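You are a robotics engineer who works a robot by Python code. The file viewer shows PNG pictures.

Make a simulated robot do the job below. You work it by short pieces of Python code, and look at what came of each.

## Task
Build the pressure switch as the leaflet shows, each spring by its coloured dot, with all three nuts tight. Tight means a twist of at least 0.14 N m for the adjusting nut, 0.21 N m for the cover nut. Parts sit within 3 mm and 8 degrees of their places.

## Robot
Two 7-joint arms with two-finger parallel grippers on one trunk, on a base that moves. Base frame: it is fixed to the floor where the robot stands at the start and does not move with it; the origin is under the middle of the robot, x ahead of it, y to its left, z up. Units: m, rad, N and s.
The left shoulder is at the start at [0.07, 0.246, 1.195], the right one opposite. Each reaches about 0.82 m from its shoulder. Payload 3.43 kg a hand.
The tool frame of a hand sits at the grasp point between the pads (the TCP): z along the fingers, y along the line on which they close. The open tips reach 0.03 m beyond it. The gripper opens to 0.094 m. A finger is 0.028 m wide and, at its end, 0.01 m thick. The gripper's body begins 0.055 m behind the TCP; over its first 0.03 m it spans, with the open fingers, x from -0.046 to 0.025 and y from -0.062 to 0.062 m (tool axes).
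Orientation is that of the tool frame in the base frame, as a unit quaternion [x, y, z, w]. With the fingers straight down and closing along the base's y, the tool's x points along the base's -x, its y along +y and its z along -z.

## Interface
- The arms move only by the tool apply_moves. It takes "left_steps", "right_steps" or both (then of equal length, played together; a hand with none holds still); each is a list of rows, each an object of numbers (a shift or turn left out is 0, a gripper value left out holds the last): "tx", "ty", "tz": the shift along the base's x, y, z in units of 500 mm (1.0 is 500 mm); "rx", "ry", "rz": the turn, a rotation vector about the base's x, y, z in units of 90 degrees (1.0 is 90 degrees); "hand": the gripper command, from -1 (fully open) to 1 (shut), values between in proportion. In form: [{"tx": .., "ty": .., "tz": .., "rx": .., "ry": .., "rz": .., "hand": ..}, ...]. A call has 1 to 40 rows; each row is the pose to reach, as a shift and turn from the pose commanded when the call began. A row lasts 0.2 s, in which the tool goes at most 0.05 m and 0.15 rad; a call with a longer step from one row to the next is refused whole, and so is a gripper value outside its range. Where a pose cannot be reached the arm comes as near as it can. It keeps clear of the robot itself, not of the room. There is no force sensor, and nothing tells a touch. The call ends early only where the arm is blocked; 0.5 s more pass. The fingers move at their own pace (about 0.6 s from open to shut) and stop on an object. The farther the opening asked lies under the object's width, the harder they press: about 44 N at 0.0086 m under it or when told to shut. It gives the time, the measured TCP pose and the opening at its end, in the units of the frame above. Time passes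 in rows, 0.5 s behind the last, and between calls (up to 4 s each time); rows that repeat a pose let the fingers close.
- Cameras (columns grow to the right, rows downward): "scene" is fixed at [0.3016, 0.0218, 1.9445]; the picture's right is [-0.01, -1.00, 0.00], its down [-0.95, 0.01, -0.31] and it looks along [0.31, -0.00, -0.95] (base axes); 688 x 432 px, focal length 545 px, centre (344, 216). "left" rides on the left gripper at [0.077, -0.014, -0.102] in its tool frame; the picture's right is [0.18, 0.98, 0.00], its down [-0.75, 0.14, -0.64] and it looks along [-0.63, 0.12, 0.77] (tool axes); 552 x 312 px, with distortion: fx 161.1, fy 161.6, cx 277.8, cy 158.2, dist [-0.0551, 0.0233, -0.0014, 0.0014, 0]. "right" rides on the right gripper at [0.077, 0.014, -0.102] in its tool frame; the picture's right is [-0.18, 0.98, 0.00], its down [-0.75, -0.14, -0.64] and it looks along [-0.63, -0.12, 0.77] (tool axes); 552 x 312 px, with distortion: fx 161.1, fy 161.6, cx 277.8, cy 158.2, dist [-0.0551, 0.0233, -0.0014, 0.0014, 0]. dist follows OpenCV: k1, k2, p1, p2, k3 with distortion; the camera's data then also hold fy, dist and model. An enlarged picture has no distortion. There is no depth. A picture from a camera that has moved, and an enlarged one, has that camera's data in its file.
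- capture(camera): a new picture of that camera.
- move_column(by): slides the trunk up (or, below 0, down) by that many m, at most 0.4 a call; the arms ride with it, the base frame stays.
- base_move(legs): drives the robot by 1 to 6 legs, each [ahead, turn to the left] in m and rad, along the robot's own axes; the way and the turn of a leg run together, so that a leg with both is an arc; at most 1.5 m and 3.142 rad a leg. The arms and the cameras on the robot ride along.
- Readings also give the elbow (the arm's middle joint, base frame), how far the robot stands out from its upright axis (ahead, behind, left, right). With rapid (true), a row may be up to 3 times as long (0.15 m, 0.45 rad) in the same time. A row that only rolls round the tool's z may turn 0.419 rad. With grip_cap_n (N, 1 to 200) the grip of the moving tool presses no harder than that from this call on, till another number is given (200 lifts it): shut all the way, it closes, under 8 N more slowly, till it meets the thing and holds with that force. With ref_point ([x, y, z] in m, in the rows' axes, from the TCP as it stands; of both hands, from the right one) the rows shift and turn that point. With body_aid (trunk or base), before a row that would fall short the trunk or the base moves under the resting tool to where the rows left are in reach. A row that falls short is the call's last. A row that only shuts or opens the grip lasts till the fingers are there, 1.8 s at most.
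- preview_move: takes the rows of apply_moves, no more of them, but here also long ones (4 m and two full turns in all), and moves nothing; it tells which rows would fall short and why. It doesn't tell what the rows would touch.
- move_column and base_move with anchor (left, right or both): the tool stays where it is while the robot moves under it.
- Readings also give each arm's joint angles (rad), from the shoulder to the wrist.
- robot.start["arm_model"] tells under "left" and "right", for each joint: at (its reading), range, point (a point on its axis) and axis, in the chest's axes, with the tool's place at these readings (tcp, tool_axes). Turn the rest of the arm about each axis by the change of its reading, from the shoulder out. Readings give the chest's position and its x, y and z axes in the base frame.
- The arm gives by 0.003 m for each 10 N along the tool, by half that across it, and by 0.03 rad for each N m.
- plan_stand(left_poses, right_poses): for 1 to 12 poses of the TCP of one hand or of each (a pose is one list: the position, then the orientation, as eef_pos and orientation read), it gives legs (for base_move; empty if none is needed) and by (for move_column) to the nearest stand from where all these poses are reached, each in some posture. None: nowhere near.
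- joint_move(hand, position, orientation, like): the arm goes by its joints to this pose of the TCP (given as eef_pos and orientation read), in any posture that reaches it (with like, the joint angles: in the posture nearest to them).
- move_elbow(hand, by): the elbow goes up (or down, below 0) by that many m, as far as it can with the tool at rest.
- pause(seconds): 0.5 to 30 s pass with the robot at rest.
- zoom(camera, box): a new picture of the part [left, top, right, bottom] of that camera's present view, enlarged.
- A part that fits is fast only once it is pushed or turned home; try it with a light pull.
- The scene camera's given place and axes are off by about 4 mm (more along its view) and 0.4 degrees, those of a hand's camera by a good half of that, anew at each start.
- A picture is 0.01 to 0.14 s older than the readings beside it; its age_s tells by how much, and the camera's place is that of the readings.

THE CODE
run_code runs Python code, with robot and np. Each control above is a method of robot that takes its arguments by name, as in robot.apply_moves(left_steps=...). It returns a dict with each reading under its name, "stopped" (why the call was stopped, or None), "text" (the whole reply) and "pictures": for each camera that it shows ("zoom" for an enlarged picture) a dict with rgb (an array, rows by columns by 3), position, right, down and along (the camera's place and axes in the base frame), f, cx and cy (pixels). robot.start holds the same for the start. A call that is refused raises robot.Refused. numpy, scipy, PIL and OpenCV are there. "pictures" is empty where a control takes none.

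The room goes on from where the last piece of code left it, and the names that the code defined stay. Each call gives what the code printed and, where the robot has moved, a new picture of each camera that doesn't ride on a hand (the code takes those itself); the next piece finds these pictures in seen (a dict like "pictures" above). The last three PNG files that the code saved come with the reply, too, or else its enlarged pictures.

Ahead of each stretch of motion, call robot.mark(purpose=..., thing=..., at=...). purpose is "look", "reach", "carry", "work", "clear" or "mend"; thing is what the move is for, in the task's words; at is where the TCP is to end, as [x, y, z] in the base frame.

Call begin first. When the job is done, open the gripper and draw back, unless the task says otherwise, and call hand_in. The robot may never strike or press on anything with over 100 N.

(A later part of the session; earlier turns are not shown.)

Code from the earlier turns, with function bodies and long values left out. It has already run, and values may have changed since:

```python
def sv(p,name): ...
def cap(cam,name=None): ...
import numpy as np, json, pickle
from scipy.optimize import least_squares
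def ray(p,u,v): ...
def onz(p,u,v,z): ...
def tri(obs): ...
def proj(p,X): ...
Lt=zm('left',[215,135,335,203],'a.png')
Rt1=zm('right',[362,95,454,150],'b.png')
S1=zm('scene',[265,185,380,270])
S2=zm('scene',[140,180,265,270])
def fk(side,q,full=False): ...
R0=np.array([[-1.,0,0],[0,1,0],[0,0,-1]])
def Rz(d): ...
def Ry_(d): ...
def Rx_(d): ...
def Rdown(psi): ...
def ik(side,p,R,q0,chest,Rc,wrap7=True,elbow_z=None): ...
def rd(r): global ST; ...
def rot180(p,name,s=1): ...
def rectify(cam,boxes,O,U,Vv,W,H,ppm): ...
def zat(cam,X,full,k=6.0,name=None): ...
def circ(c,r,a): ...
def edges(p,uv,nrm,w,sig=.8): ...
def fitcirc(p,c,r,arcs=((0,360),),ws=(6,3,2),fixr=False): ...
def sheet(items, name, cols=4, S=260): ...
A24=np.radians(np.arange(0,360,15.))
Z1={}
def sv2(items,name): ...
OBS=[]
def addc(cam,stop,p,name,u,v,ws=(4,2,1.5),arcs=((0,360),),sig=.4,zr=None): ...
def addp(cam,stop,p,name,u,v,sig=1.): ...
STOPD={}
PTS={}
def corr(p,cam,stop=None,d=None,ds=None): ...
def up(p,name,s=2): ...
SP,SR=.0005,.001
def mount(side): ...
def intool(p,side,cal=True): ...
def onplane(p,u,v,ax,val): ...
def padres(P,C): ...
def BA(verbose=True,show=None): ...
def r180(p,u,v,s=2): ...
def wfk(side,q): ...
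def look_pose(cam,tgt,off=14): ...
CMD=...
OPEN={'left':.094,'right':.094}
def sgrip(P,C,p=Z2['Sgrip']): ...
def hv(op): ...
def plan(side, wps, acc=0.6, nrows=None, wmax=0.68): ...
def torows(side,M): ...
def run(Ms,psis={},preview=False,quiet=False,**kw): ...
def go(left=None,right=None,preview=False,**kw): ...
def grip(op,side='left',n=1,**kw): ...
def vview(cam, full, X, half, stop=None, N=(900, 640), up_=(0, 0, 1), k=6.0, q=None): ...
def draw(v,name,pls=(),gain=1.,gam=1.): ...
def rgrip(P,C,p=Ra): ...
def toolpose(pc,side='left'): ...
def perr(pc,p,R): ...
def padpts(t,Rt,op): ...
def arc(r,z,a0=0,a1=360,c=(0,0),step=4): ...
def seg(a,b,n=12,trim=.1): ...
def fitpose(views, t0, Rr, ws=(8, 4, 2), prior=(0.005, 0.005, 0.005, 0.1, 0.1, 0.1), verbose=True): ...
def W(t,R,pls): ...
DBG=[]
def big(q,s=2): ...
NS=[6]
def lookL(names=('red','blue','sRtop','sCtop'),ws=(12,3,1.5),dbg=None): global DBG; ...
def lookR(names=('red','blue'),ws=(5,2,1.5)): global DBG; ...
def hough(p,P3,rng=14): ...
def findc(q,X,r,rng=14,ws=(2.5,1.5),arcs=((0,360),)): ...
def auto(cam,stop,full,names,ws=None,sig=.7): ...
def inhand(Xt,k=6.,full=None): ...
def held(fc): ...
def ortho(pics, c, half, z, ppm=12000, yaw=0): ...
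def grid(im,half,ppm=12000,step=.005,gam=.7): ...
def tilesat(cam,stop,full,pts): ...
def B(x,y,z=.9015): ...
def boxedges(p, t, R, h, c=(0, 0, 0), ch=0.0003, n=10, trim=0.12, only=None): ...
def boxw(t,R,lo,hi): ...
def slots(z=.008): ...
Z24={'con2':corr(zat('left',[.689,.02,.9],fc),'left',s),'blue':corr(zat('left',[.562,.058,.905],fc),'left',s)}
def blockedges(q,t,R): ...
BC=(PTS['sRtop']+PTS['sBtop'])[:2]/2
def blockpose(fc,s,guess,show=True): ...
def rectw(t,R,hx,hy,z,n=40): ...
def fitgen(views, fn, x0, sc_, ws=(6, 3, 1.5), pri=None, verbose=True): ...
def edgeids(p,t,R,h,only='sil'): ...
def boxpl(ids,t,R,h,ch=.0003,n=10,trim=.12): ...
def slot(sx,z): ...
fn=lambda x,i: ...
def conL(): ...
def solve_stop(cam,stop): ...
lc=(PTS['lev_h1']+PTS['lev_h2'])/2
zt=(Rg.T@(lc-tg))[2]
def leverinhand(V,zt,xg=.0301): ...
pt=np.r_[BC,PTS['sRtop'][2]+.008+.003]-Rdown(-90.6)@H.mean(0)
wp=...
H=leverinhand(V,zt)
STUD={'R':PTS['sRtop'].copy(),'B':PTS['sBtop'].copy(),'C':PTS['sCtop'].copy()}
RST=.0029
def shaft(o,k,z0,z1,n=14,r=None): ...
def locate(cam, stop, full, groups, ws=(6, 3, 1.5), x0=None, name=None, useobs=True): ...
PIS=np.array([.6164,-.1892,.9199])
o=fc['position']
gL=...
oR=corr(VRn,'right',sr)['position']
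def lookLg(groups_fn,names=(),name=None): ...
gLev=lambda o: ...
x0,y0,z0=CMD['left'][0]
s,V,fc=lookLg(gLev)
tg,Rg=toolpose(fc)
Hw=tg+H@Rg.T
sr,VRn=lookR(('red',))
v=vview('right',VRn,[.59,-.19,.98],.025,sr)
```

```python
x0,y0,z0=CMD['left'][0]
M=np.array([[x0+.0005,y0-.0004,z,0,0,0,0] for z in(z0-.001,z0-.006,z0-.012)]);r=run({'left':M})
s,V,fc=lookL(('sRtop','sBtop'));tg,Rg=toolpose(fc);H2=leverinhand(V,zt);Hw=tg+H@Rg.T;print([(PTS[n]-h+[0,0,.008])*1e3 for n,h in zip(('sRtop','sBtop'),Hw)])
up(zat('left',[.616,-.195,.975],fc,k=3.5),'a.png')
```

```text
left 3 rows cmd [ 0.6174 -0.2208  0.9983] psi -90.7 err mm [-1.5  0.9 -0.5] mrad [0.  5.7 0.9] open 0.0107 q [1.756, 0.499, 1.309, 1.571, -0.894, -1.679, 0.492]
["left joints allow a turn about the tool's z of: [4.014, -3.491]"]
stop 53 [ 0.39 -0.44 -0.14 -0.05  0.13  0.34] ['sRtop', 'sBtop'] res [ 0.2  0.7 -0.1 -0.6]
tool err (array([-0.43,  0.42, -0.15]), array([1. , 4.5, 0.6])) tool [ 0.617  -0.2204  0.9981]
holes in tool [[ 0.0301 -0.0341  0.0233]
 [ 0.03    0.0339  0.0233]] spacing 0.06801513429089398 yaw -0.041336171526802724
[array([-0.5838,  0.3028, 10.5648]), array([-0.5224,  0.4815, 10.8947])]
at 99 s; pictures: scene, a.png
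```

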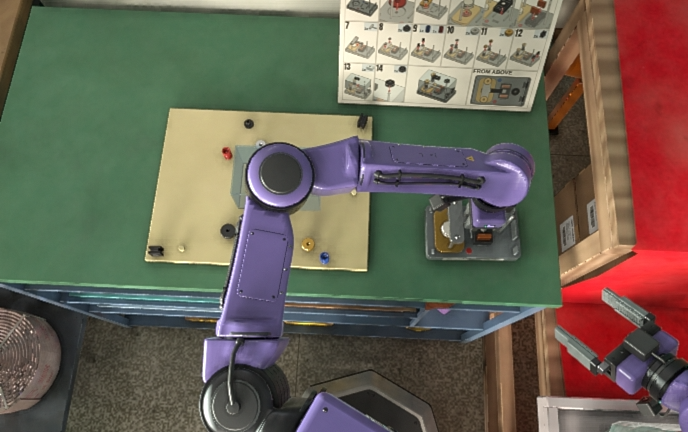

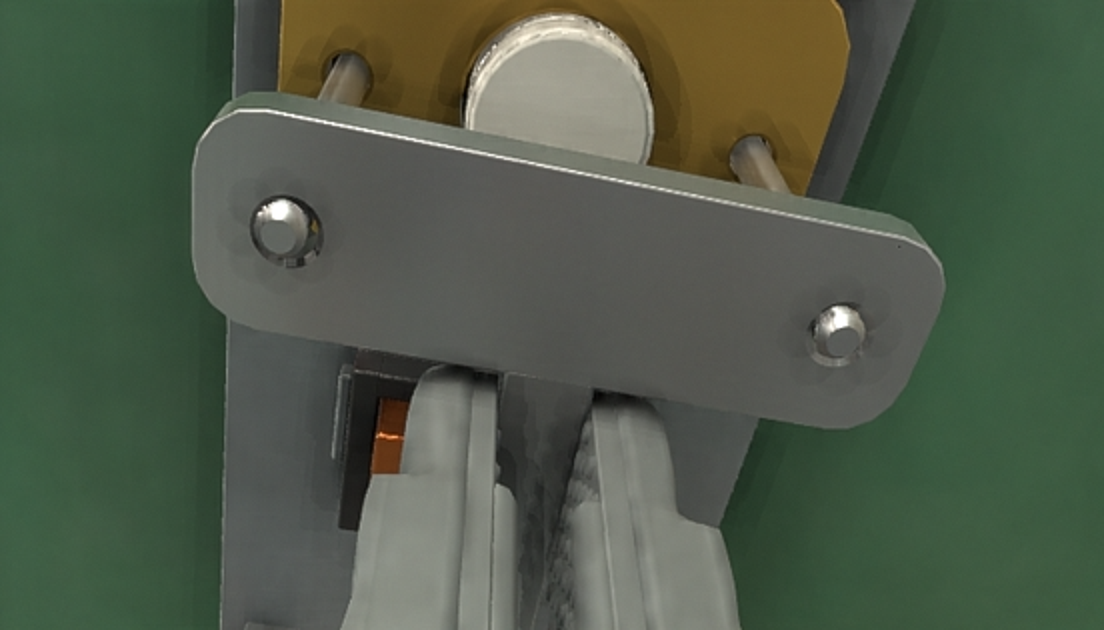

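```python
x0,y0,z0=CMD['left'][0]
r=go([dict(p=[x0-.0005,y0+.0003,z0-.01],v=.06),dict(p=[x0-.0005,y0+.0003,.96],v=.07),dict(p=[x0-.0005,y0+.0003,.9512],v=.03)])
s,V,fc=lookL(('sRtop','sBtop','red','blue'));tg,Rg=toolpose(fc);Hw=tg+H@Rg.T;print(Hw)
sr,VRn=lookR(('red',));v=vview('right',VRn,[.61,-.215,.925],.06,sr);draw(v,'a.png',gam=.7)
```

```text
left 5 rows cmd [ 0.6169 -0.2205  0.9512] psi -90.7 err mm [-0.8  0.5 -0.3] mrad [-4.2  1.4  0.9] open 0.0107 q [1.677, 0.492, 1.285, 1.56, -0.997, -1.593, 0.463]
["left joints allow a turn about the tool's z of: [3.665, -3.491]"]
stop 54 [ 0.63 -0.17  0.49 -0.06 -0.09  0.44] ['sRtop', 'sBtop', 'red', 'blue'] res [-0.3  0.4  0.1 -0.5  0.3  0.1  0.2  0.2]
tool err (array([0.13, 0.61, 0.1 ]), array([-1.8,  1.6,  1.3])) tool [ 0.6171 -0.2199  0.9513]
[[ 0.5833 -0.1895  0.928 ]
 [ 0.6513 -0.1903  0.9279]]
R stop [ 0.19 -0.52 -0.58 -0.19  0.29 -1.54] [ 0.  -0.1]
at 101 s; pictures: scene, a.png
```

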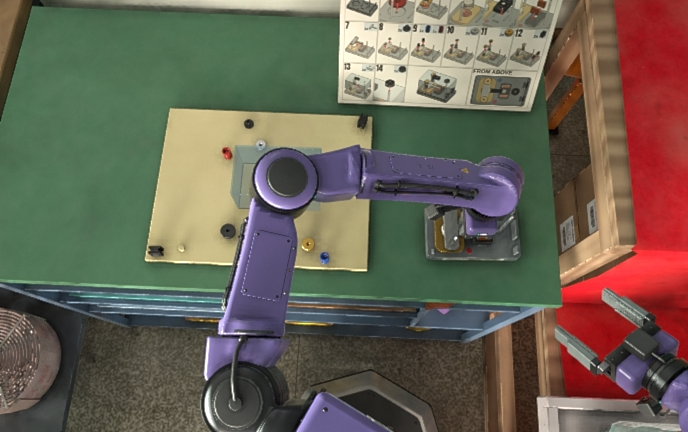

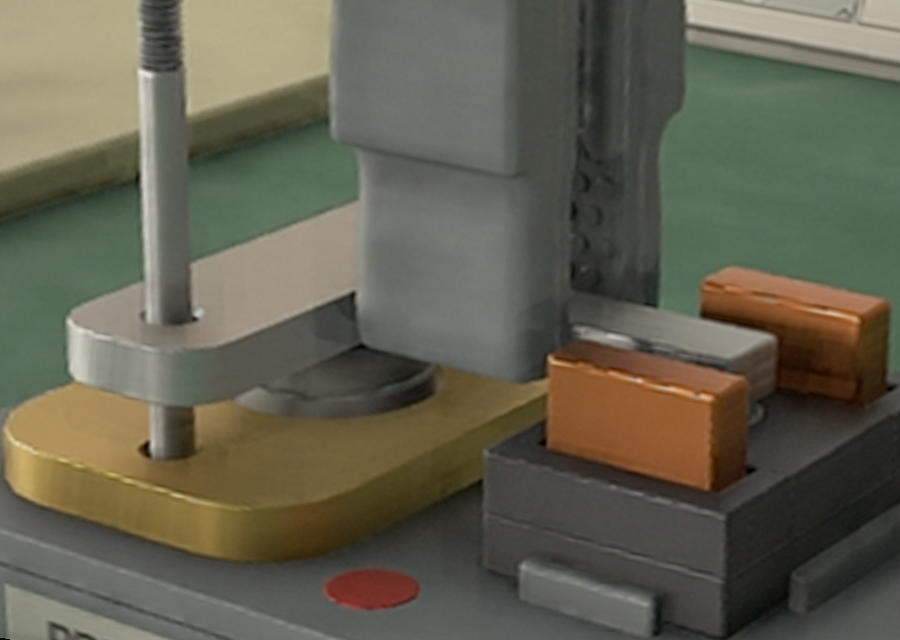

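```python
robot.mark(purpose='clear',thing='lever (T plate)',at=[0.617,-0.22,1.03])
r=grip(.02)
P2=PTS['seat2'].copy();print(P2)
robot.mark(purpose='reach',thing='first spring seat (black)',at=[float(P2[0]),float(P2[1]),0.926])
x0,y0,_=CMD['left'][0]
wp=[dict(p=[x0,y0,1.045],b=.025),dict(p=[P2[0]-.0015,P2[1]-.0007,1.045],b=.05,psi=0,op=.024),dict(p=[P2[0]-.0015,P2[1]-.0007,.939],v=.14)]
r=go(wp);print(ST['left_elbow'])
s,V,fc=lookL(('seat2','wash2'),dbg='c.png');tg,Rg=toolpose(fc)
q=corr(zat('left',P2,fc),'left',s);print('in tool',Rg.T@(P2-tg))
def seatL(x,i):
    c=x[:2];return [arc(.0033,x[2],0,360,c=c,step=10),arc(x[3],x[2]-.0006,-80,80,c=c,step=8),arc(x[4],.8915,130,230,c=c),arc(x[4],x[5],-70,70,c=c)]
x=fitgen([(q,1)],seatL,[P2[0],P2[1],.9035,.0055,.011,.8945],[1e-3]*6,pri=[.002,.002,.001,.001,.002,.001]);draw(big(q),'a.png',seatL(x,0),gam=.6)
sr,VRn=lookR(('red','blue'));v=vview('right',VRn,[.61,-.215,.925],.06,sr);draw(v,'b.png',gam=.7)
```

```text
left 1 rows cmd [ 0.6169 -0.2205  0.9512] psi -90.7 err mm [ 1.7  1.3 -0.4] mrad [-1.4  1.4  0.9] open 0.0199 q [1.677, 0.492, 1.285, 1.557, -0.997, -1.593, 0.461]
["left joints allow a turn about the tool's z of: [3.665, -3.491]"]
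[0.8587 0.2224 0.904 ]
left 19 rows cmd [0.8572 0.2217 0.939 ] psi 0 err mm [ 0.6  1.5 -0.6] mrad [-2. -2.  2.] open 0.0229 q [1.77, 1.216, 1.059, 1.086, -0.888, -1.567, 0.815]
["left joints allow a turn about the tool's z of: [3.84, -2.269]"]
[0.5397, 0.309, 1.206]
stop 55 [-0.44 -0.41  0.23 -0.07  0.06  0.11] ['seat2', 'wash2'] res [ 0.2  0.3 -0.3 -0.3]
tool err (array([0.24, 1.47, 0.89]), array([-2.1, -1.1,  1.1])) tool [0.8575 0.2232 0.9399]
in tool [-0.0012 -0.0007  0.0359]
fit [0.85882, 0.22233, 0.90389, 0.00518, 0.01097, 0.8955] med res 0.17
rejected blue 6.11 0.5
R stop [ 0.22 -0.55 -0.58 -0.21  0.28 -1.58] [-0.  -0.1]
at 106 s; pictures: scene, c.png, a.png, b.png
```

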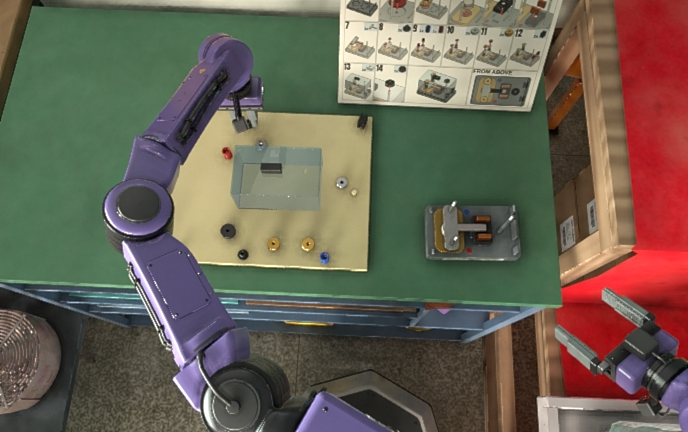

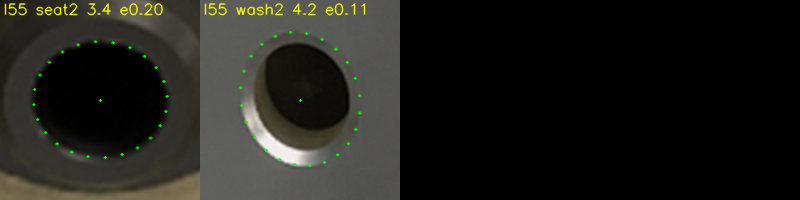

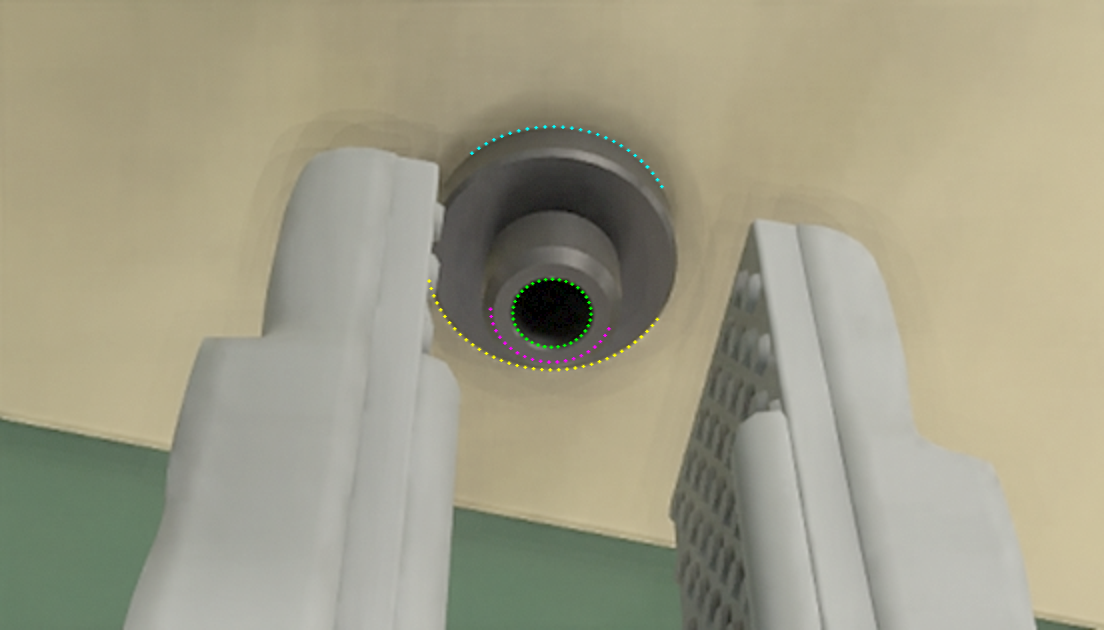

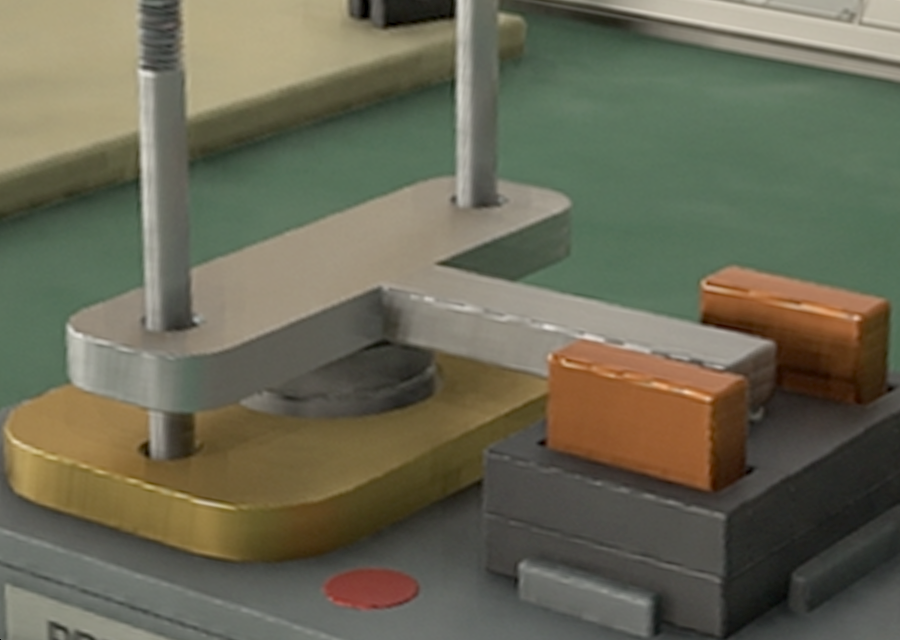

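```python
def descend_grip(dxy,z,op,cap,psi=None):
    x0,y0,_=CMD['left'][0];w=dict(p=[x0+dxy[0],y0+dxy[1],z],op=op,v=.06)
    if psi is not None: w['psi']=psi
    go([w]);return grip(0.,grip_cap_n=cap)
def fit_inhand(V,pl,zt,name='a.png',x0=0.,ws=(8,4,2,1.5)):
    # pl: polylines in the part frame (origin at the top centre, z up, x away from the camera)
    qh=inhand([x0,0,zt+.005],full=V);Rh=R0.T
    th,_=fitpose([(qh,pl,1)],[x0,0,zt],Rh,ws=ws,prior=(3e-3,1e-3,1e-5,1e-5,1e-5,1e-5),verbose=False)
    print('in hand',np.round(th*1e3,2))
    if name: draw(big(qh),name,W(th,Rh,pl),gam=.6)
    return th,Rh
def carry_to(pt,psi,ztr,b0=.04,b1=.025,pre=(.0008,-.0007,.0003),v=.1):
    x0,y0,_=CMD['left'][0];p=np.array(pt)-pre
    return go([dict(p=[x0,y0,ztr],b=b0),dict(p=[p[0],p[1],ztr],b=b1,psi=psi),dict(p=p,v=v)])
def Rsolve(shafts=(('R',.94,.958),('C',.94,.975))):
    sr,VRn=lookR(('red',));locate('right',sr,VRn,[shaft(oR,*a_) for a_ in shafts],x0=STOPD[('right',3)]);return sr,VRn
def sidecheck(tp,rz,k,name='b.png',half=.022,shafts=(('R',.94,.958),('C',.94,.975))):
    # rz: list of (radius, z0, z1) of the held part below its top centre tp; lateral offset to the stud as the right camera sees it
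    sr,VRn=Rsolve(shafts);v=vview('right',VRn,tp-[0,0,.012],half,sr);d=np.r_[tp[:2]-v['position'][:2],0];nn=np.cross([0,0,1],d/np.linalg.norm(d))
    draw(v,name,[np.vstack([circ(tp+[0,0,z],r_,np.radians(np.arange(0,360,8.))) for r_,z0,z1 in rz for z in(z0,z1)]),circ(STUD[k],.0019,A24),np.vstack(shaft(v['position'],k,STUD[k][2]-.03,STUD[k][2]-.003))],gam=.6);return v
plSeat=[arc(.011,-.0125,135,225),arc(.0033,0,0,360,step=10),arc(.0047,0,140,220,step=8)]
HS=.013
descend_grip(P2[:2]-tg[:2],.9256,.02,25)
s,V,fc=lookL(('wash2',));tg,Rg=toolpose(fc);zt=(Rg.T@(P2-tg))[2]
HOLD=fit_inhand(V,plSeat,zt)
pt=STUD['B']+[0,0,HS+.003]-Rdown(0)@HOLD[0]
robot.mark(purpose='carry',thing='first spring seat (black)',at=[float(pt[0]),float(pt[1]),0.963])
carry_to(pt,0,1.05)
s,V,fc=lookL(('sRtop','sCtop','blue','red'),dbg='c.png');tp_,_=held(fc);print('to go',(STUD['B']+[0,0,HS]-tp_)*1e3)
v=sidecheck(tp_,[(.011,-.0125,-.0085)],'B')
```

```text
left 2 rows cmd [0.8585 0.2209 0.9256] psi 0 err mm [0.1 1.3 0.3] mrad [-4. -2.  2.] open 0.0199 q [1.74, 1.199, 1.049, 1.066, -0.887, -1.525, 0.794]
["left joints allow a turn about the tool's z of: [3.84, -2.269]"]
left 1 rows cmd [0.8585 0.2209 0.9256] psi 0 err mm [0.3 1.2 0.2] mrad [-4. -2.  2.] open 0.0104 q [1.74, 1.197, 1.049, 1.065, -0.885, -1.525, 0.792]
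["left joints allow a turn about the tool's z of: [3.84, -2.269]"]
stop 56 [-0.98  0.3  -0.16  0.05  0.04 -0.13] ['wash2'] res [ 0.1 -0.2]
tool err (array([0.43, 0.18, 1.72]), array([-2.3, -2.8, -0.8])) tool [0.8589 0.2211 0.9273]
in hand [ 0.05  0.06 23.31]
left 16 rows cmd [ 0.6499 -0.1896  1.0166] psi 0 err mm [2.7 0.9 1.1] mrad [ 2. -0.  0.] open 0.0103 q [1.943, 0.545, 1.112, 1.559, -0.771, -1.585, 1.901]
["left joints allow a turn about the tool's z of: [5.585, -2.094]"]
stop 57 [ 0.07 -0.43 -0.1   0.14 -0.01  0.23] ['sRtop', 'sCtop', 'blue', 'red'] res [-0.4 -0.2 -0.1  0.2 -0.1 -0.3  0.5  0.2]
tool err (array([3.21, 0.28, 1.56]), array([-0.4,  2. ,  1.8])) tool [ 0.6531 -0.1894  1.0181]
to go [-2.3646 -0.9665 -4.2639]
R stop [ 0.19 -0.49 -0.54 -0.15  0.27 -1.52] [ 0.  -0.1]
locate right [-0.05 -0.72 -0.41 -0.13  0.29 -1.5 ] med px 0.27
at 111 s; pictures: scene, a.png, c.png, b.png
```

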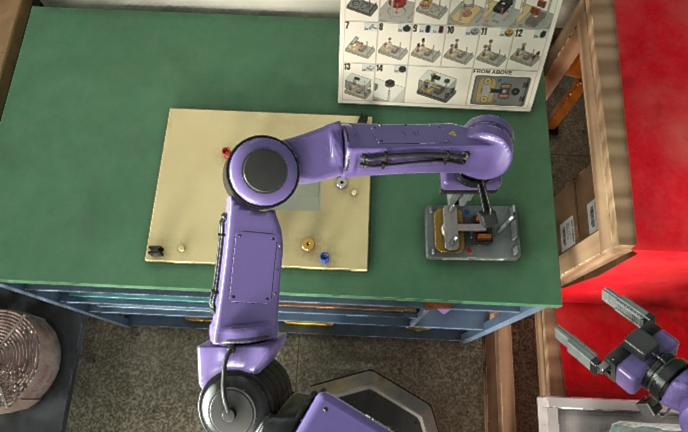

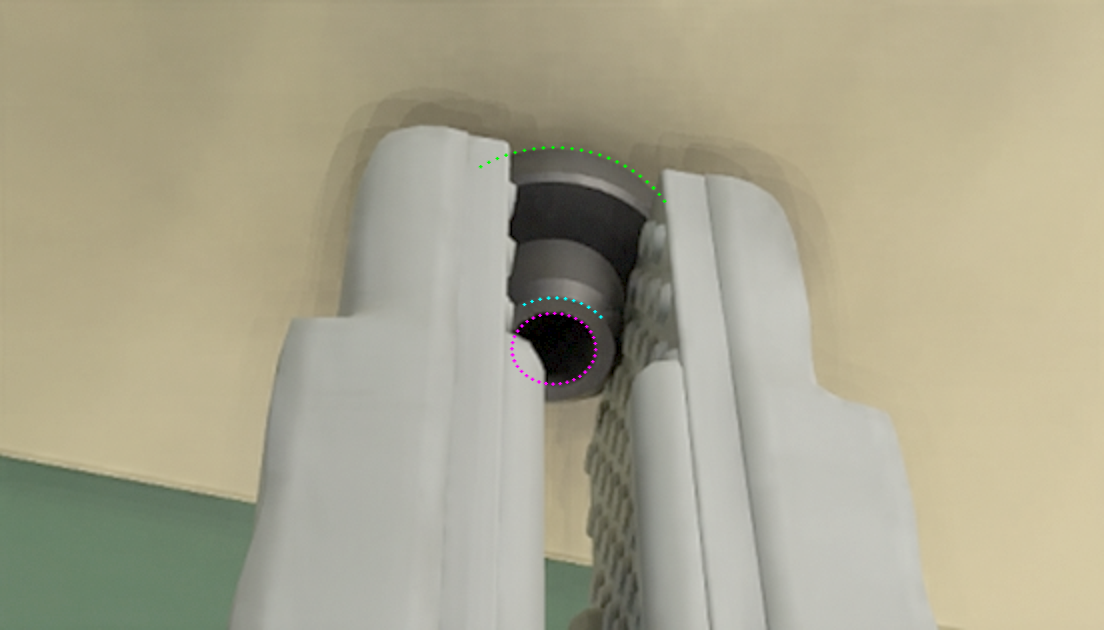

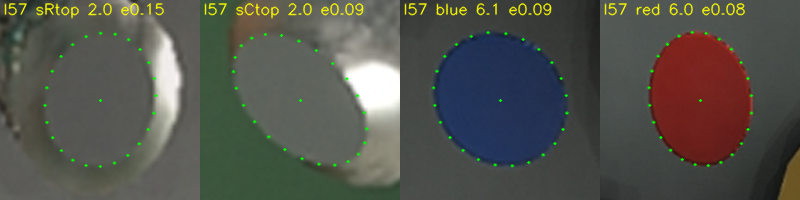

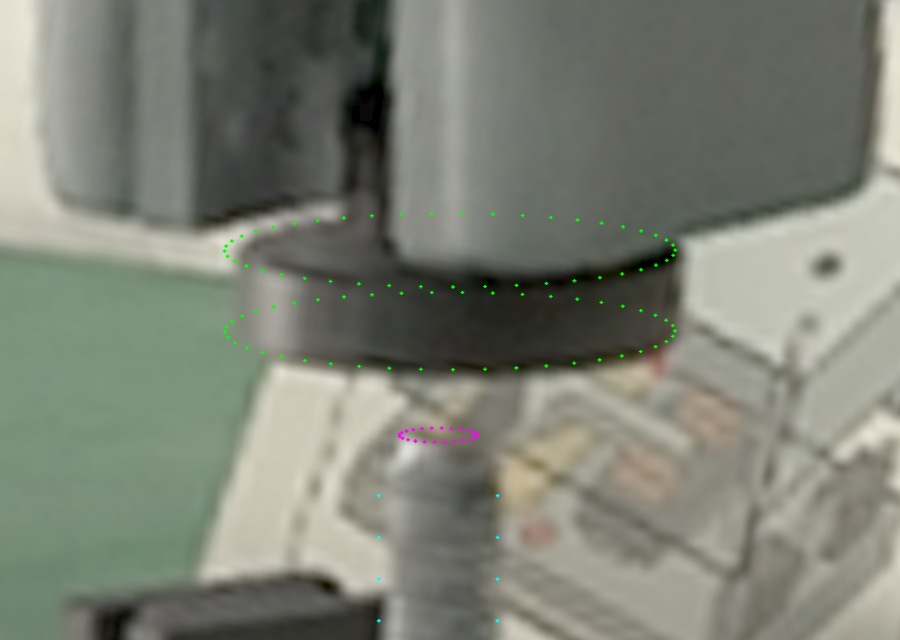

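```python
def nudge(d,gap,gain=.85):
    # d: vector from the part to where its underside meets the stud tip
    x0,y0,z0=CMD['left'][0];go([dict(p=[x0+gain*d[0],y0+gain*d[1],z0+d[2]+gap],v=.02)])
def thread(d,depths,gain=.8):
    x0,y0,z0=CMD['left'][0];M=np.array([[x0+gain*d[0],y0+gain*d[1],z0+d[2]-k,0,0,0,OPEN['left']] for k in depths]);return run({'left':M})
REF={'B':('sRtop','sCtop','blue','red'),'R':('sCtop','blue','red')}
def togo(k,h,refs=None):
    global s,V,fc,tp_
    s,V,fc=lookL(refs or REF[k]);tp_,_=held(fc);d=STUD[k]+[0,0,h]-tp_;print('to go',np.round(d*1e3,2));return d
d=STUD['B']+[0,0,HS]-tp_
nudge(d,.001);d=togo('B',HS)
```

```text
left 2 rows cmd [ 0.6479 -0.1905  1.0133] psi 0 err mm [ 1.6 -0.9 -0.3] mrad [0. 0. 0.] open 0.0103 q [1.941, 0.541, 1.108, 1.567, -0.78, -1.574, 1.906]
["left joints allow a turn about the tool's z of: [5.585, -2.094]"]
stop 58 [-0.52 -0.27  0.29  0.13 -0.8  -0.64] ['sRtop', 'sCtop', 'blue', 'red'] res [ 0.1 -0.2 -0.2 -0.5 -0.4  0.5  0.3  0.6]
tool err (array([ 2.75, -0.38,  1.56]), array([0.1, 2. , 1.1])) tool [ 0.6507 -0.1908  1.0149]
to go [ 0.11  0.5  -1.  ]
at 112 s; pictures: scene, 668_zoom.png, 669_zoom.png, 670_zoom.png
```

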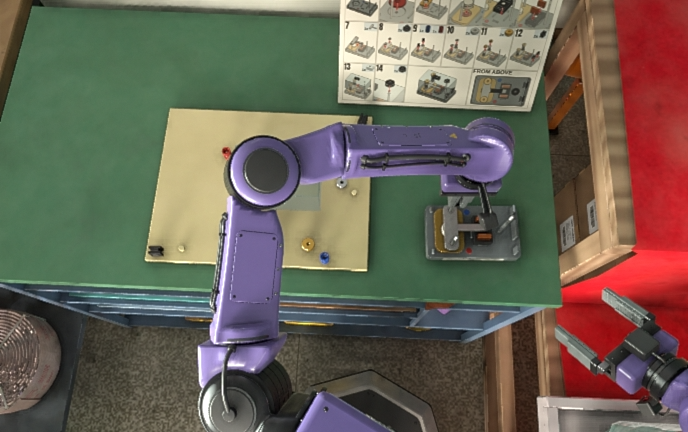

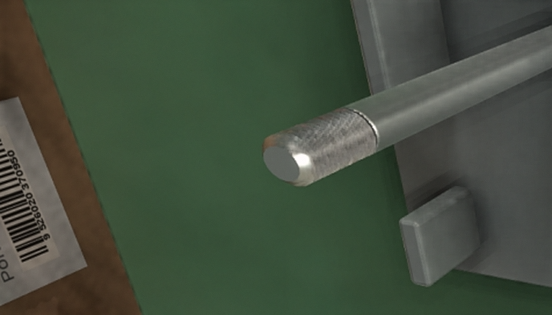

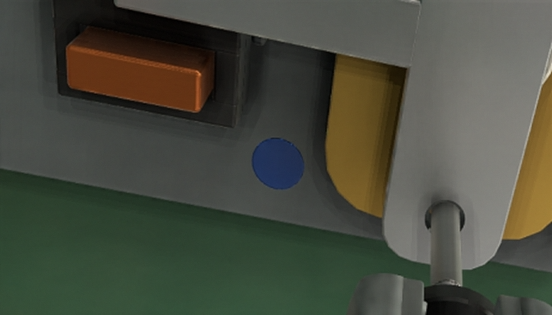

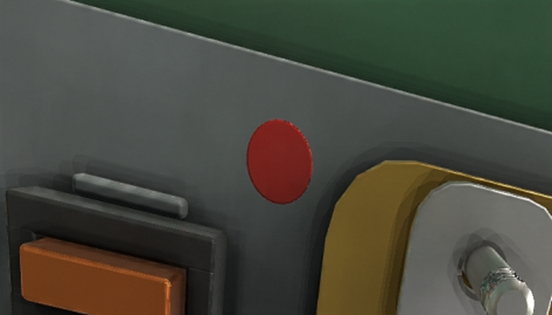

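```python
def slide_down(k,h,ztop,refs=None,free=.0016):
    # after threading: check that the part followed, then lower until its top is at ztop
    d=togo(k,h,refs);x0,y0,z0=CMD['left'][0];ez=toolpose(fc)[0][2]-z0
    if ez>EZ[0]+free: print('NOT FREE',ez);return False
    dz=ztop-tp_[2];x1,y1=x0+.8*d[0],y0+.8*d[1]
    if dz<-.015: go([dict(p=[x1,y1,z0+dz+.008],v=.07),dict(p=[x1,y1,z0+dz],v=.03)])
    else: go([dict(p=[x1,y1,z0+dz],v=.03)])
    togo(k,h,refs);print('top at',tp_);return True
EZ=[toolpose(fc)[0][2]-CMD['left'][0][2]]
thread(d,(0,.003,.007))
ok=slide_down('B',HS,.9277+HS+.0003)
v=sidecheck(tp_,[(.011,-.0125,-.0085)],'B')
```

```text
left 3 rows cmd [ 0.648  -0.1901  1.0053] psi 0 err mm [2.1 0.3 1.6] mrad [0. 0. 0.] open 0.0103 q [1.93, 0.536, 1.1, 1.566, -0.794, -1.553, 1.902]
["left joints allow a turn about the tool's z of: [5.585, -2.094]"]
stop 59 [ 0.74  0.15 -0.22 -0.25 -0.28  0.78] ['sRtop', 'sCtop', 'blue', 'red'] res [ 0.  -0.6  0.3  0.4 -0.4  0.1 -0.2  0.2]
tool err (array([ 2.37, -0.92,  1.56]), array([0.8, 1.2, 1.7])) tool [ 0.6504 -0.191   1.0069]
to go [0.38 0.62 6.99]
left 5 rows cmd [ 0.6483 -0.1896  0.9627] psi 0 err mm [ 0.9 -1.3  1.7] mrad [0. 0. 0.] open 0.0104 q [1.845, 0.534, 1.087, 1.564, -0.894, -1.473, 1.885]
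["left joints allow a turn about the tool's z of: [5.236, -2.094]"]
stop 60 [-0.81  0.09 -0.43  0.14  0.3   0.61] ['sRtop', 'sCtop', 'blue', 'red'] res [-0.4 -0.3  0.2  0.3  0.3  0.2  0.1 -0.5]
tool err (array([ 1.89, -0.56,  0.81]), array([-1.1,  0.2,  0.8])) tool [ 0.6502 -0.1901  0.9636]
to go [ 0.54 -0.19 50.31]
top at [ 0.6501 -0.1901  0.9402]
R stop [ 0.2  -0.52 -0.56 -0.18  0.28 -1.55] [ 0.  -0.1]
locate right [-0.07 -0.81 -0.4  -0.11  0.33 -1.53] med px 0.28
at 114 s; pictures: scene, b.png
```

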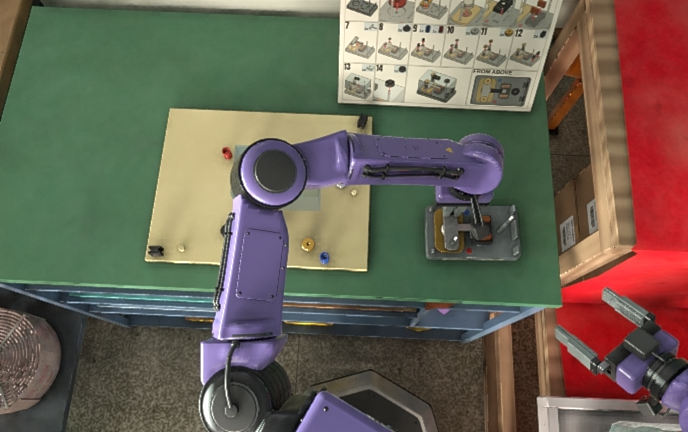

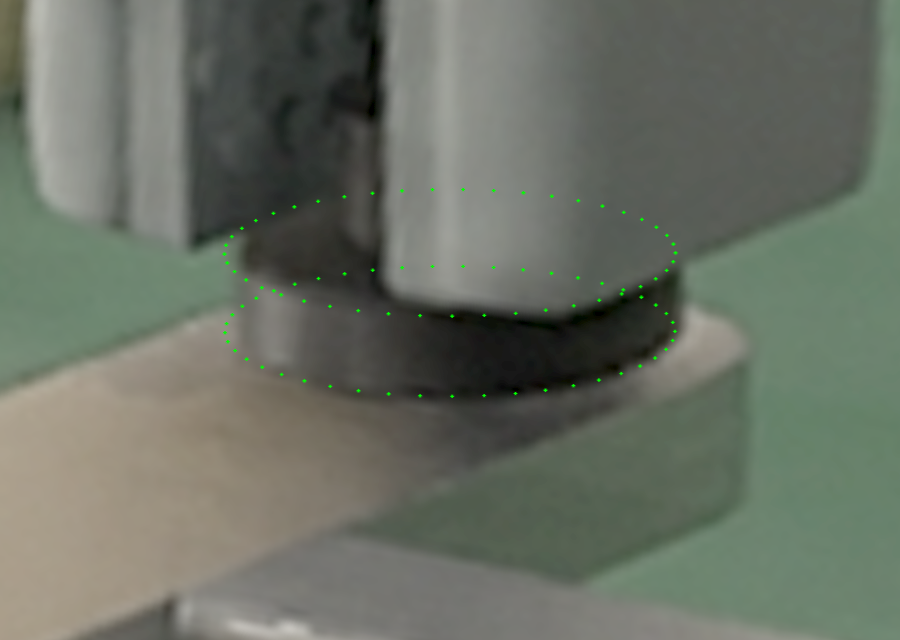

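```python
S2c=corr(S2,'scene');P1=findc(S2c,onz(S2c,535,353,.904),.0034,rng=3)[0];print(P1,tri([(S2c,535,353),(corr(Lt,'left',0),387,159),(corr(Rt1,'right',0),440,124)]))
PTS['seat1']=P1.copy()
robot.mark(purpose='clear',thing='first spring seat (black)',at=[0.648,-0.19,1.03])
r=grip(.022)
def reach(P,z,op,psi=0,ztr=1.03,b0=.015,b1=.04,pre=(.001,.0005,0)):
    x0,y0,_=CMD['left'][0];p=np.array([P[0],P[1],z])-pre
    go([dict(p=[x0,y0,ztr],b=b0),dict(p=[p[0],p[1],ztr],b=b1,psi=psi,op=op),dict(p=p,v=.14)]);print('elbow',ST['left_elbow'])
robot.mark(purpose='reach',thing='second spring seat (black)',at=[float(P1[0]),float(P1[1]),0.926])
reach(P1,.939,.024)
s,V,fc=lookL(('seat1','cnut','nutB'),dbg='c.png');tg,Rg=toolpose(fc)
q=corr(zat('left',P1,fc),'left',s)
x=fitgen([(q,1)],seatL,[P1[0],P1[1],.9039,.0052,.011,.8955],[1e-3]*6,pri=[.002,.002,.0002,.0002,.0002,.0002]);draw(big(q),'a.png',seatL(x,0),gam=.6);print('in tool',Rg.T@(x[:3]-tg))
```

```text
[0.5696 0.2184 0.904 ] (array([0.5697, 0.2187, 0.9025]), array([0.0007, 0.0005, 0.0002]))
left 1 rows cmd [ 0.6483 -0.1896  0.9627] psi 0 err mm [ 0.9 -1.3  1.3] mrad [0. 0. 0.] open 0.0221 q [1.843, 0.532, 1.087, 1.56, -0.894, -1.471, 1.885]
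["left joints allow a turn about the tool's z of: [5.236, -2.094]"]
left 15 rows cmd [0.5686 0.2179 0.939 ] psi 0 err mm [ 0.8 -0.5  2.4] mrad [-4. -2.  0.] open 0.0234 q [2.243, 2.339, 0.904, 2.4, -1.166, -2.26, 1.511]
["left joints allow a turn about the tool's z of: [4.712, -1.571]"]
elbow [0.2983, 0.4063, 1.066]
drop cnut 11.4
stop 61 [-0.33  0.33  0.37  0.05  0.05 -0.23] ['seat1', 'nutB'] res [ 0.8  0.3 -0.6 -0.3]
tool err (array([ 1.38, -1.49,  1.16]), array([-4.1, -1.9, -0.4])) tool [0.57   0.2164 0.9402]
fit [0.56972, 0.21828, 0.90381, 0.00519, 0.01089, 0.89551] med res 0.16
in tool [0.0003 0.002  0.0363]
at 119 s; pictures: scene, c.png, a.png
```

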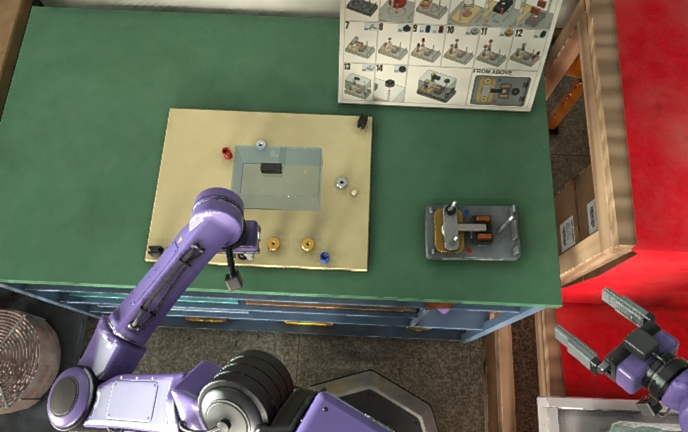

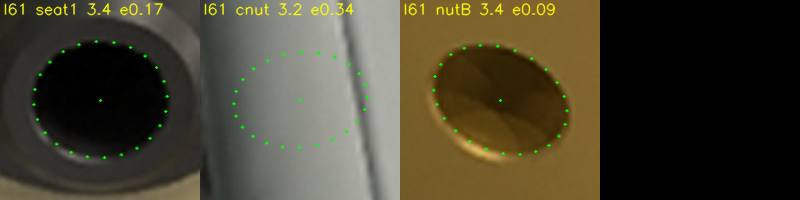

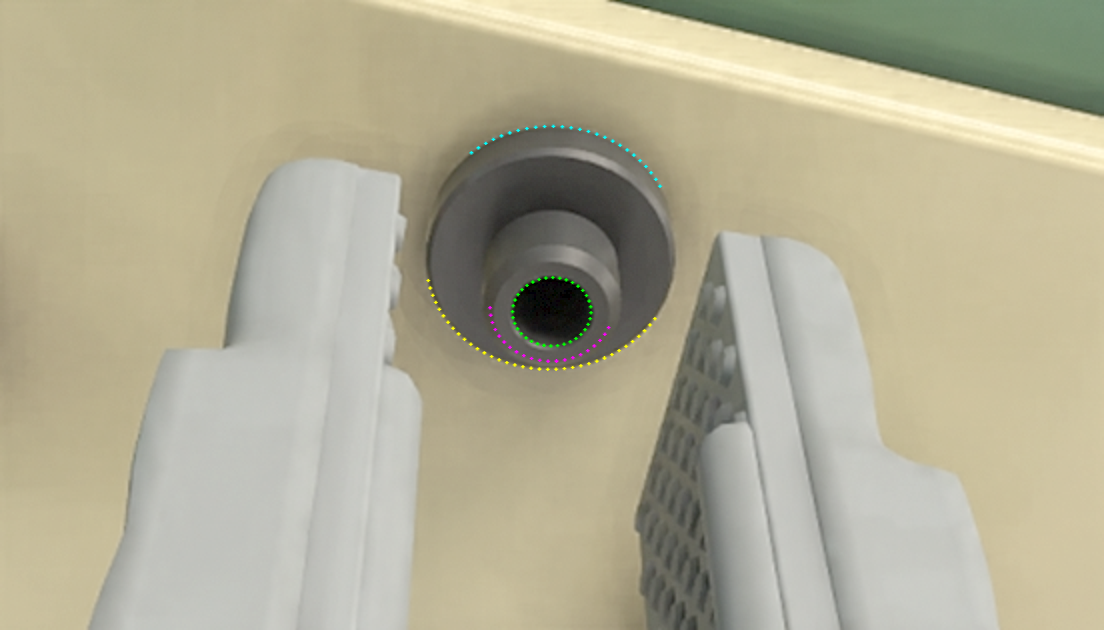

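```python
Z61={'nutB':corr(zat('left',PTS['nutB'],fc),'left',s)}
descend_grip(.9*(x[:2]-tg[:2]),.9255,.02,25)
s,V,fc=lookL(('nutB',));tg,Rg=toolpose(fc);zt=(Rg.T@(x[:3]-tg))[2]
HOLD=fit_inhand(V,plSeat,zt)
pt=STUD['R']+[0,0,HS+.003]-Rdown(0)@HOLD[0]
robot.mark(purpose='carry',thing='second spring seat (black)',at=[float(pt[0]),float(pt[1]),0.963])
carry_to(pt,0,1.04,b0=.06,b1=.02,pre=(.001,-.0007,.0006))
d=togo('R',HS);v=sidecheck(tp_,[(.011,-.0125,-.0085)],'R')
```

```text
left 2 rows cmd [0.5684 0.2196 0.9255] psi 0 err mm [ 0.9  0.6 -0.6] mrad [-4.  0. -2.] open 0.0199 q [2.238, 2.36, 0.866, 2.381, -1.244, -2.203, 1.449]
["left joints allow a turn about the tool's z of: [4.538, -1.571]"]
left 1 rows cmd [0.5684 0.2196 0.9255] psi 0 err mm [ 0.4  0.6 -0.4] mrad [-4.  0. -2.] open 0.0108 q [2.234, 2.36, 0.867, 2.382, -1.244, -2.201, 1.449]
["left joints allow a turn about the tool's z of: [4.538, -1.571]"]
stop 62 [ 0.06  1.05 -0.18  0.1   0.01  0.06] ['nutB'] res [0.3 0. ]
tool err (array([0.92, 0.16, 0.29]), array([-3.1, -0.1, -0.9])) tool [0.5693 0.2198 0.9258]
in hand [-0.7   0.05 21.98]
left 14 rows cmd [ 0.5809 -0.1889  1.0149] psi 0 err mm [ 0.  -0.1 -0.7] mrad [-2.  0. -2.] open 0.0107 q [1.88, 0.595, 1.248, 1.792, -0.855, -1.646, 2.157]
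["left joints allow a turn about the tool's z of: [5.76, -1.92]"]
stop 63 [-0.11 -0.33  1.22 -0.24  0.12  0.11] ['sCtop', 'blue', 'red'] res [-0.3  0.4  0.2  0.1  0.1 -0.4]
tool err (array([ 1.11, -0.74, -0.48]), array([-1.1,  1. ,  0.6])) tool [ 0.582  -0.1897  1.0144]
to go [-0.09  0.06 -1.92]
R stop [ 0.43 -0.57 -0.22  0.   -0.11 -1.71] [-0.   0.1]
locate right [ 0.19 -0.85 -0.06  0.08 -0.01 -1.68] med px 0.22
at 124 s; pictures: scene, a.png, b.png
```

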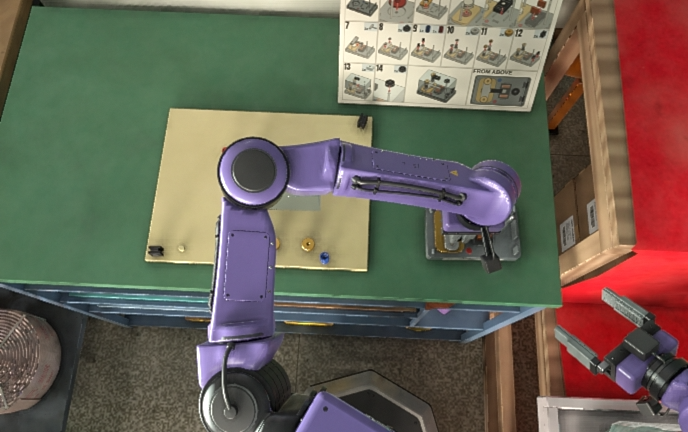

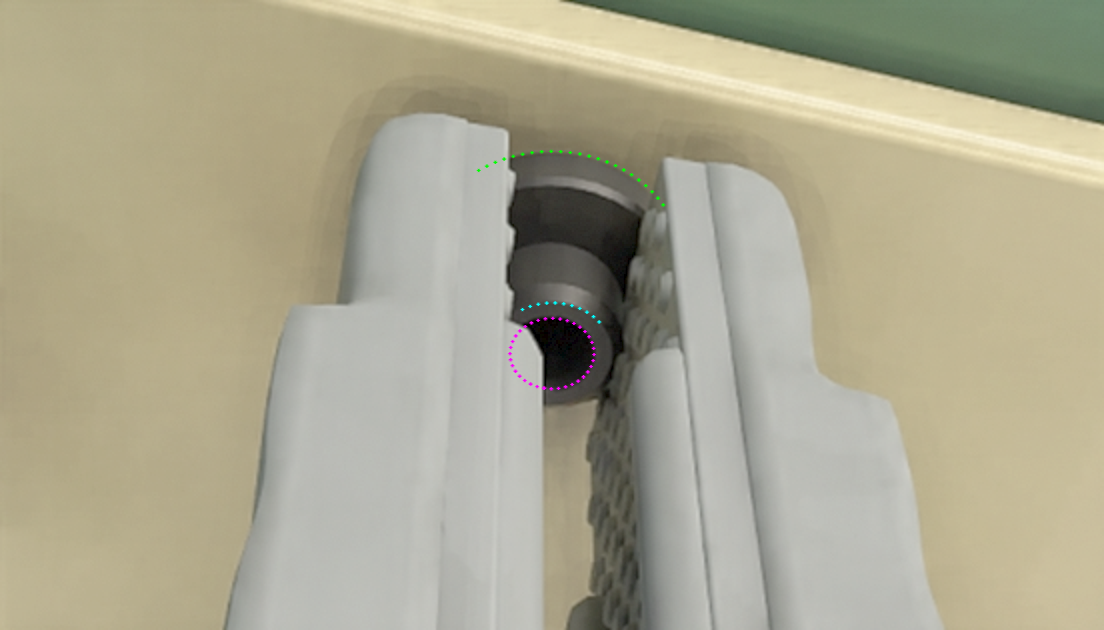

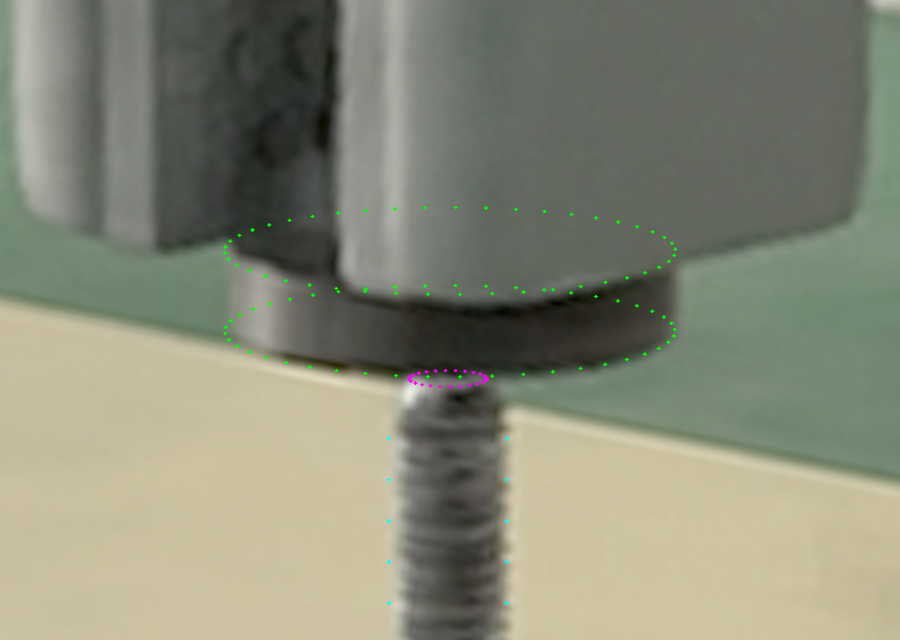

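```python
EZ=[toolpose(fc)[0][2]-CMD['left'][0][2]]
thread(d,(0,.003,.007))
ok=slide_down('R',HS,.9272+HS+.0003,free=.0022)
v=sidecheck(tp_,[(.011,-.0125,-.0085)],'R')
qb=Z24['blue'];S1c=corr(S1,'scene')
def springM(o):
    def fn(x,i):
        c=x[:2];oo=o[i];a0=np.degrees(np.arctan2(oo[1]-c[1],oo[0]-c[0]))
        return [arc(x[3],x[2]-.0003,a0+100,a0+260,c=c,step=8),arc(x[4],x[2],a0-60,a0+60,c=c,step=8),arc(x[3],.8915,a0-50,a0+50,c=c,step=8)]
    return fn
PB=onz(S1c,354,361,.9165);vs=[(S1c,1),(corr(Z1['Lnut'],'left',1),1),(corr(Lt,'left',0),1)]
fn=springM([p['position'] for p,_ in vs]);x=fitgen(vs,fn,[PB[0],PB[1],.9165,.0086,.0062],[1e-3]*5,ws=(3,2,1.5));draw(big(vs[1][0]),'a.png',fn(x,1));PB=x[:3].copy()
```

```text
left 3 rows cmd [ 0.5808 -0.1889  1.006 ] psi 0 err mm [ 1.1 -0.6 -0.2] mrad [-2. -2. -2.] open 0.0107 q [1.868, 0.593, 1.239, 1.794, -0.878, -1.625, 2.152]
["left joints allow a turn about the tool's z of: [5.76, -1.92]"]
stop 64 [-1.1   0.85  0.32  0.23  0.31  0.1 ] ['sCtop', 'blue', 'red'] res [-0.3  0.3  0.5  0.1  0.4 -0.6]
tool err (array([ 1.5 , -1.11,  0.4 ]), array([-2.4,  0.2, -1. ])) tool [ 0.5823 -0.19    1.0064]
to go [-0.43  0.41  6.12]
left 5 rows cmd [ 0.5805 -0.1886  0.9621] psi 0 err mm [-1.8  0.6 -1.2] mrad [-4. -4. -2.] open 0.0105 q [1.784, 0.586, 1.21, 1.796, -0.998, -1.543, 2.142]
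["left joints allow a turn about the tool's z of: [5.76, -1.92]"]
stop 65 [-0.09  0.18 -0.44  0.33 -0.14  0.04] ['sCtop', 'blue', 'red'] res [-0.  -0.3  0.4  0.3 -0.2  0. ]
tool err (array([ 0.5 , -0.75,  0.03]), array([-3. , -1.4, -1.9])) tool [ 0.581  -0.1893  0.9621]
to go [ 0.88 -0.26 50.4 ]
top at [ 0.5817 -0.1893  0.9401]
R stop [ 0.4  -0.6  -0.32 -0.09 -0.02 -1.72] [-0.1  0. ]
locate right [ 0.82 -0.52 -0.52  0.09  0.17 -2.22] med px 0.28
fit [0.56091, 0.05671, 0.91639, 0.00905, 0.00637] med res 0.26
at 126 s; pictures: scene, b.png, a.png
```

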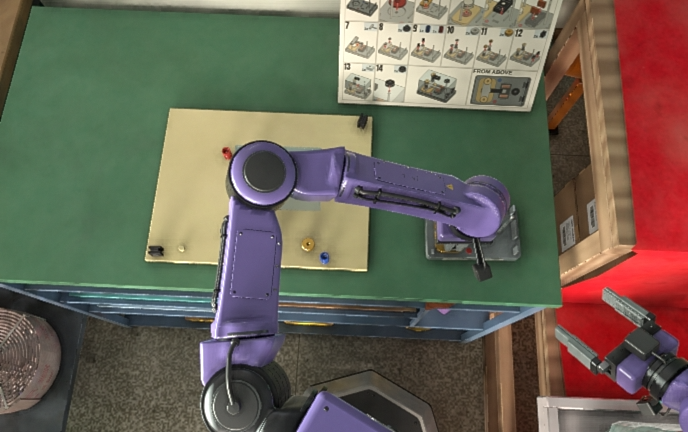

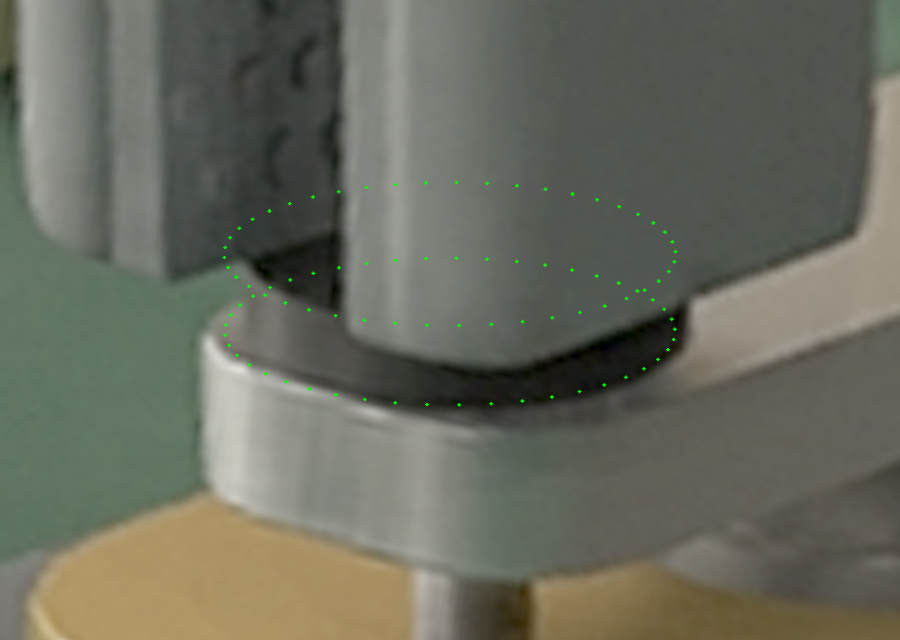

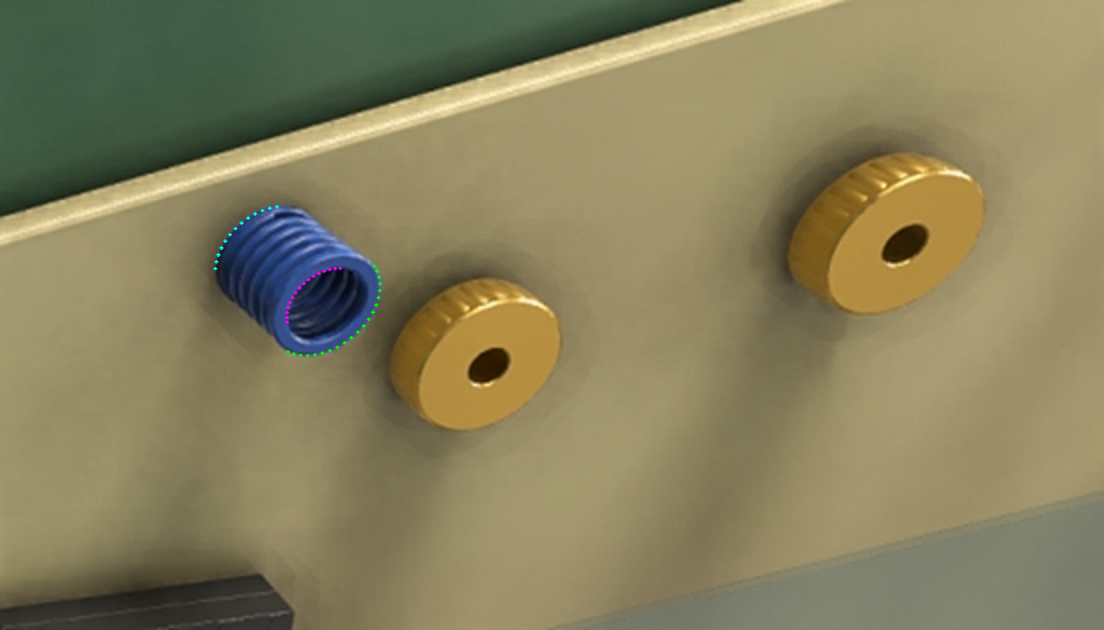

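```python
robot.mark(purpose='clear',thing='second spring seat (black)',at=[0.58,-0.189,1.02])
r=grip(.022)
robot.mark(purpose='reach',thing='blue spring',at=[float(PB[0]),float(PB[1]),0.936])
reach(PB,.951,.03,ztr=1.025,b0=.012)
s,V,fc=lookL(('nutB',));tg,Rg=toolpose(fc)
q=corr(zat('left',PB,fc),'left',s);fn=springM([q['position']])
x=fitgen([(q,1)],fn,[PB[0],PB[1],.9164,.009,.00637],[1e-3]*5,ws=(10,5,2,1.5),pri=[.002,.002,.0002,.0002,.0002]);draw(big(q),'a.png',fn(x,0),gam=.6);print('in tool',Rg.T@(x[:3]-tg))
sr,VRn=Rsolve();v=vview('right',VRn,[.61,-.2,.935],.055,sr);draw(v,'b.png',gam=.7)
```

```text
left 1 rows cmd [ 0.5805 -0.1886  0.9621] psi 0 err mm [-1.3  0.4  0. ] mrad [-4. -4. -2.] open 0.0223 q [1.782, 0.585, 1.21, 1.796, -1.0, -1.541, 2.143]
["left joints allow a turn about the tool's z of: [5.76, -1.92]"]
left 11 rows cmd [0.5599 0.0562 0.951 ] psi 0 err mm [ 0.8 -1.8 -0.5] mrad [-0. -4. -4.] open 0.0291 q [1.95, 1.536, 0.991, 2.41, -1.19, -1.717, 1.932]
["left joints allow a turn about the tool's z of: [4.887, -1.047]"]
elbow [0.4752, 0.3764, 1.1937]
stop 66 [ 0.51  0.19  0.56  0.23 -0.13 -0.16] ['nutB'] res [0.1 0.4]
tool err (array([ 2.06, -1.75, -1.  ]), array([ 2.4, -0.3, -3.4])) tool [0.562  0.0545 0.95  ]
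fit [0.56062, 0.0568, 0.91648, 0.00901, 0.00638] med res 0.16
in tool [0.0014 0.0023 0.0335]
R stop [ 0.36 -0.51 -0.26  0.01 -0.03 -1.64] [-0.  0.]
locate right [ 0.25 -0.73 -0.18  0.12  0.08 -1.74] med px 0.23
at 130 s; pictures: scene, a.png, b.png
```

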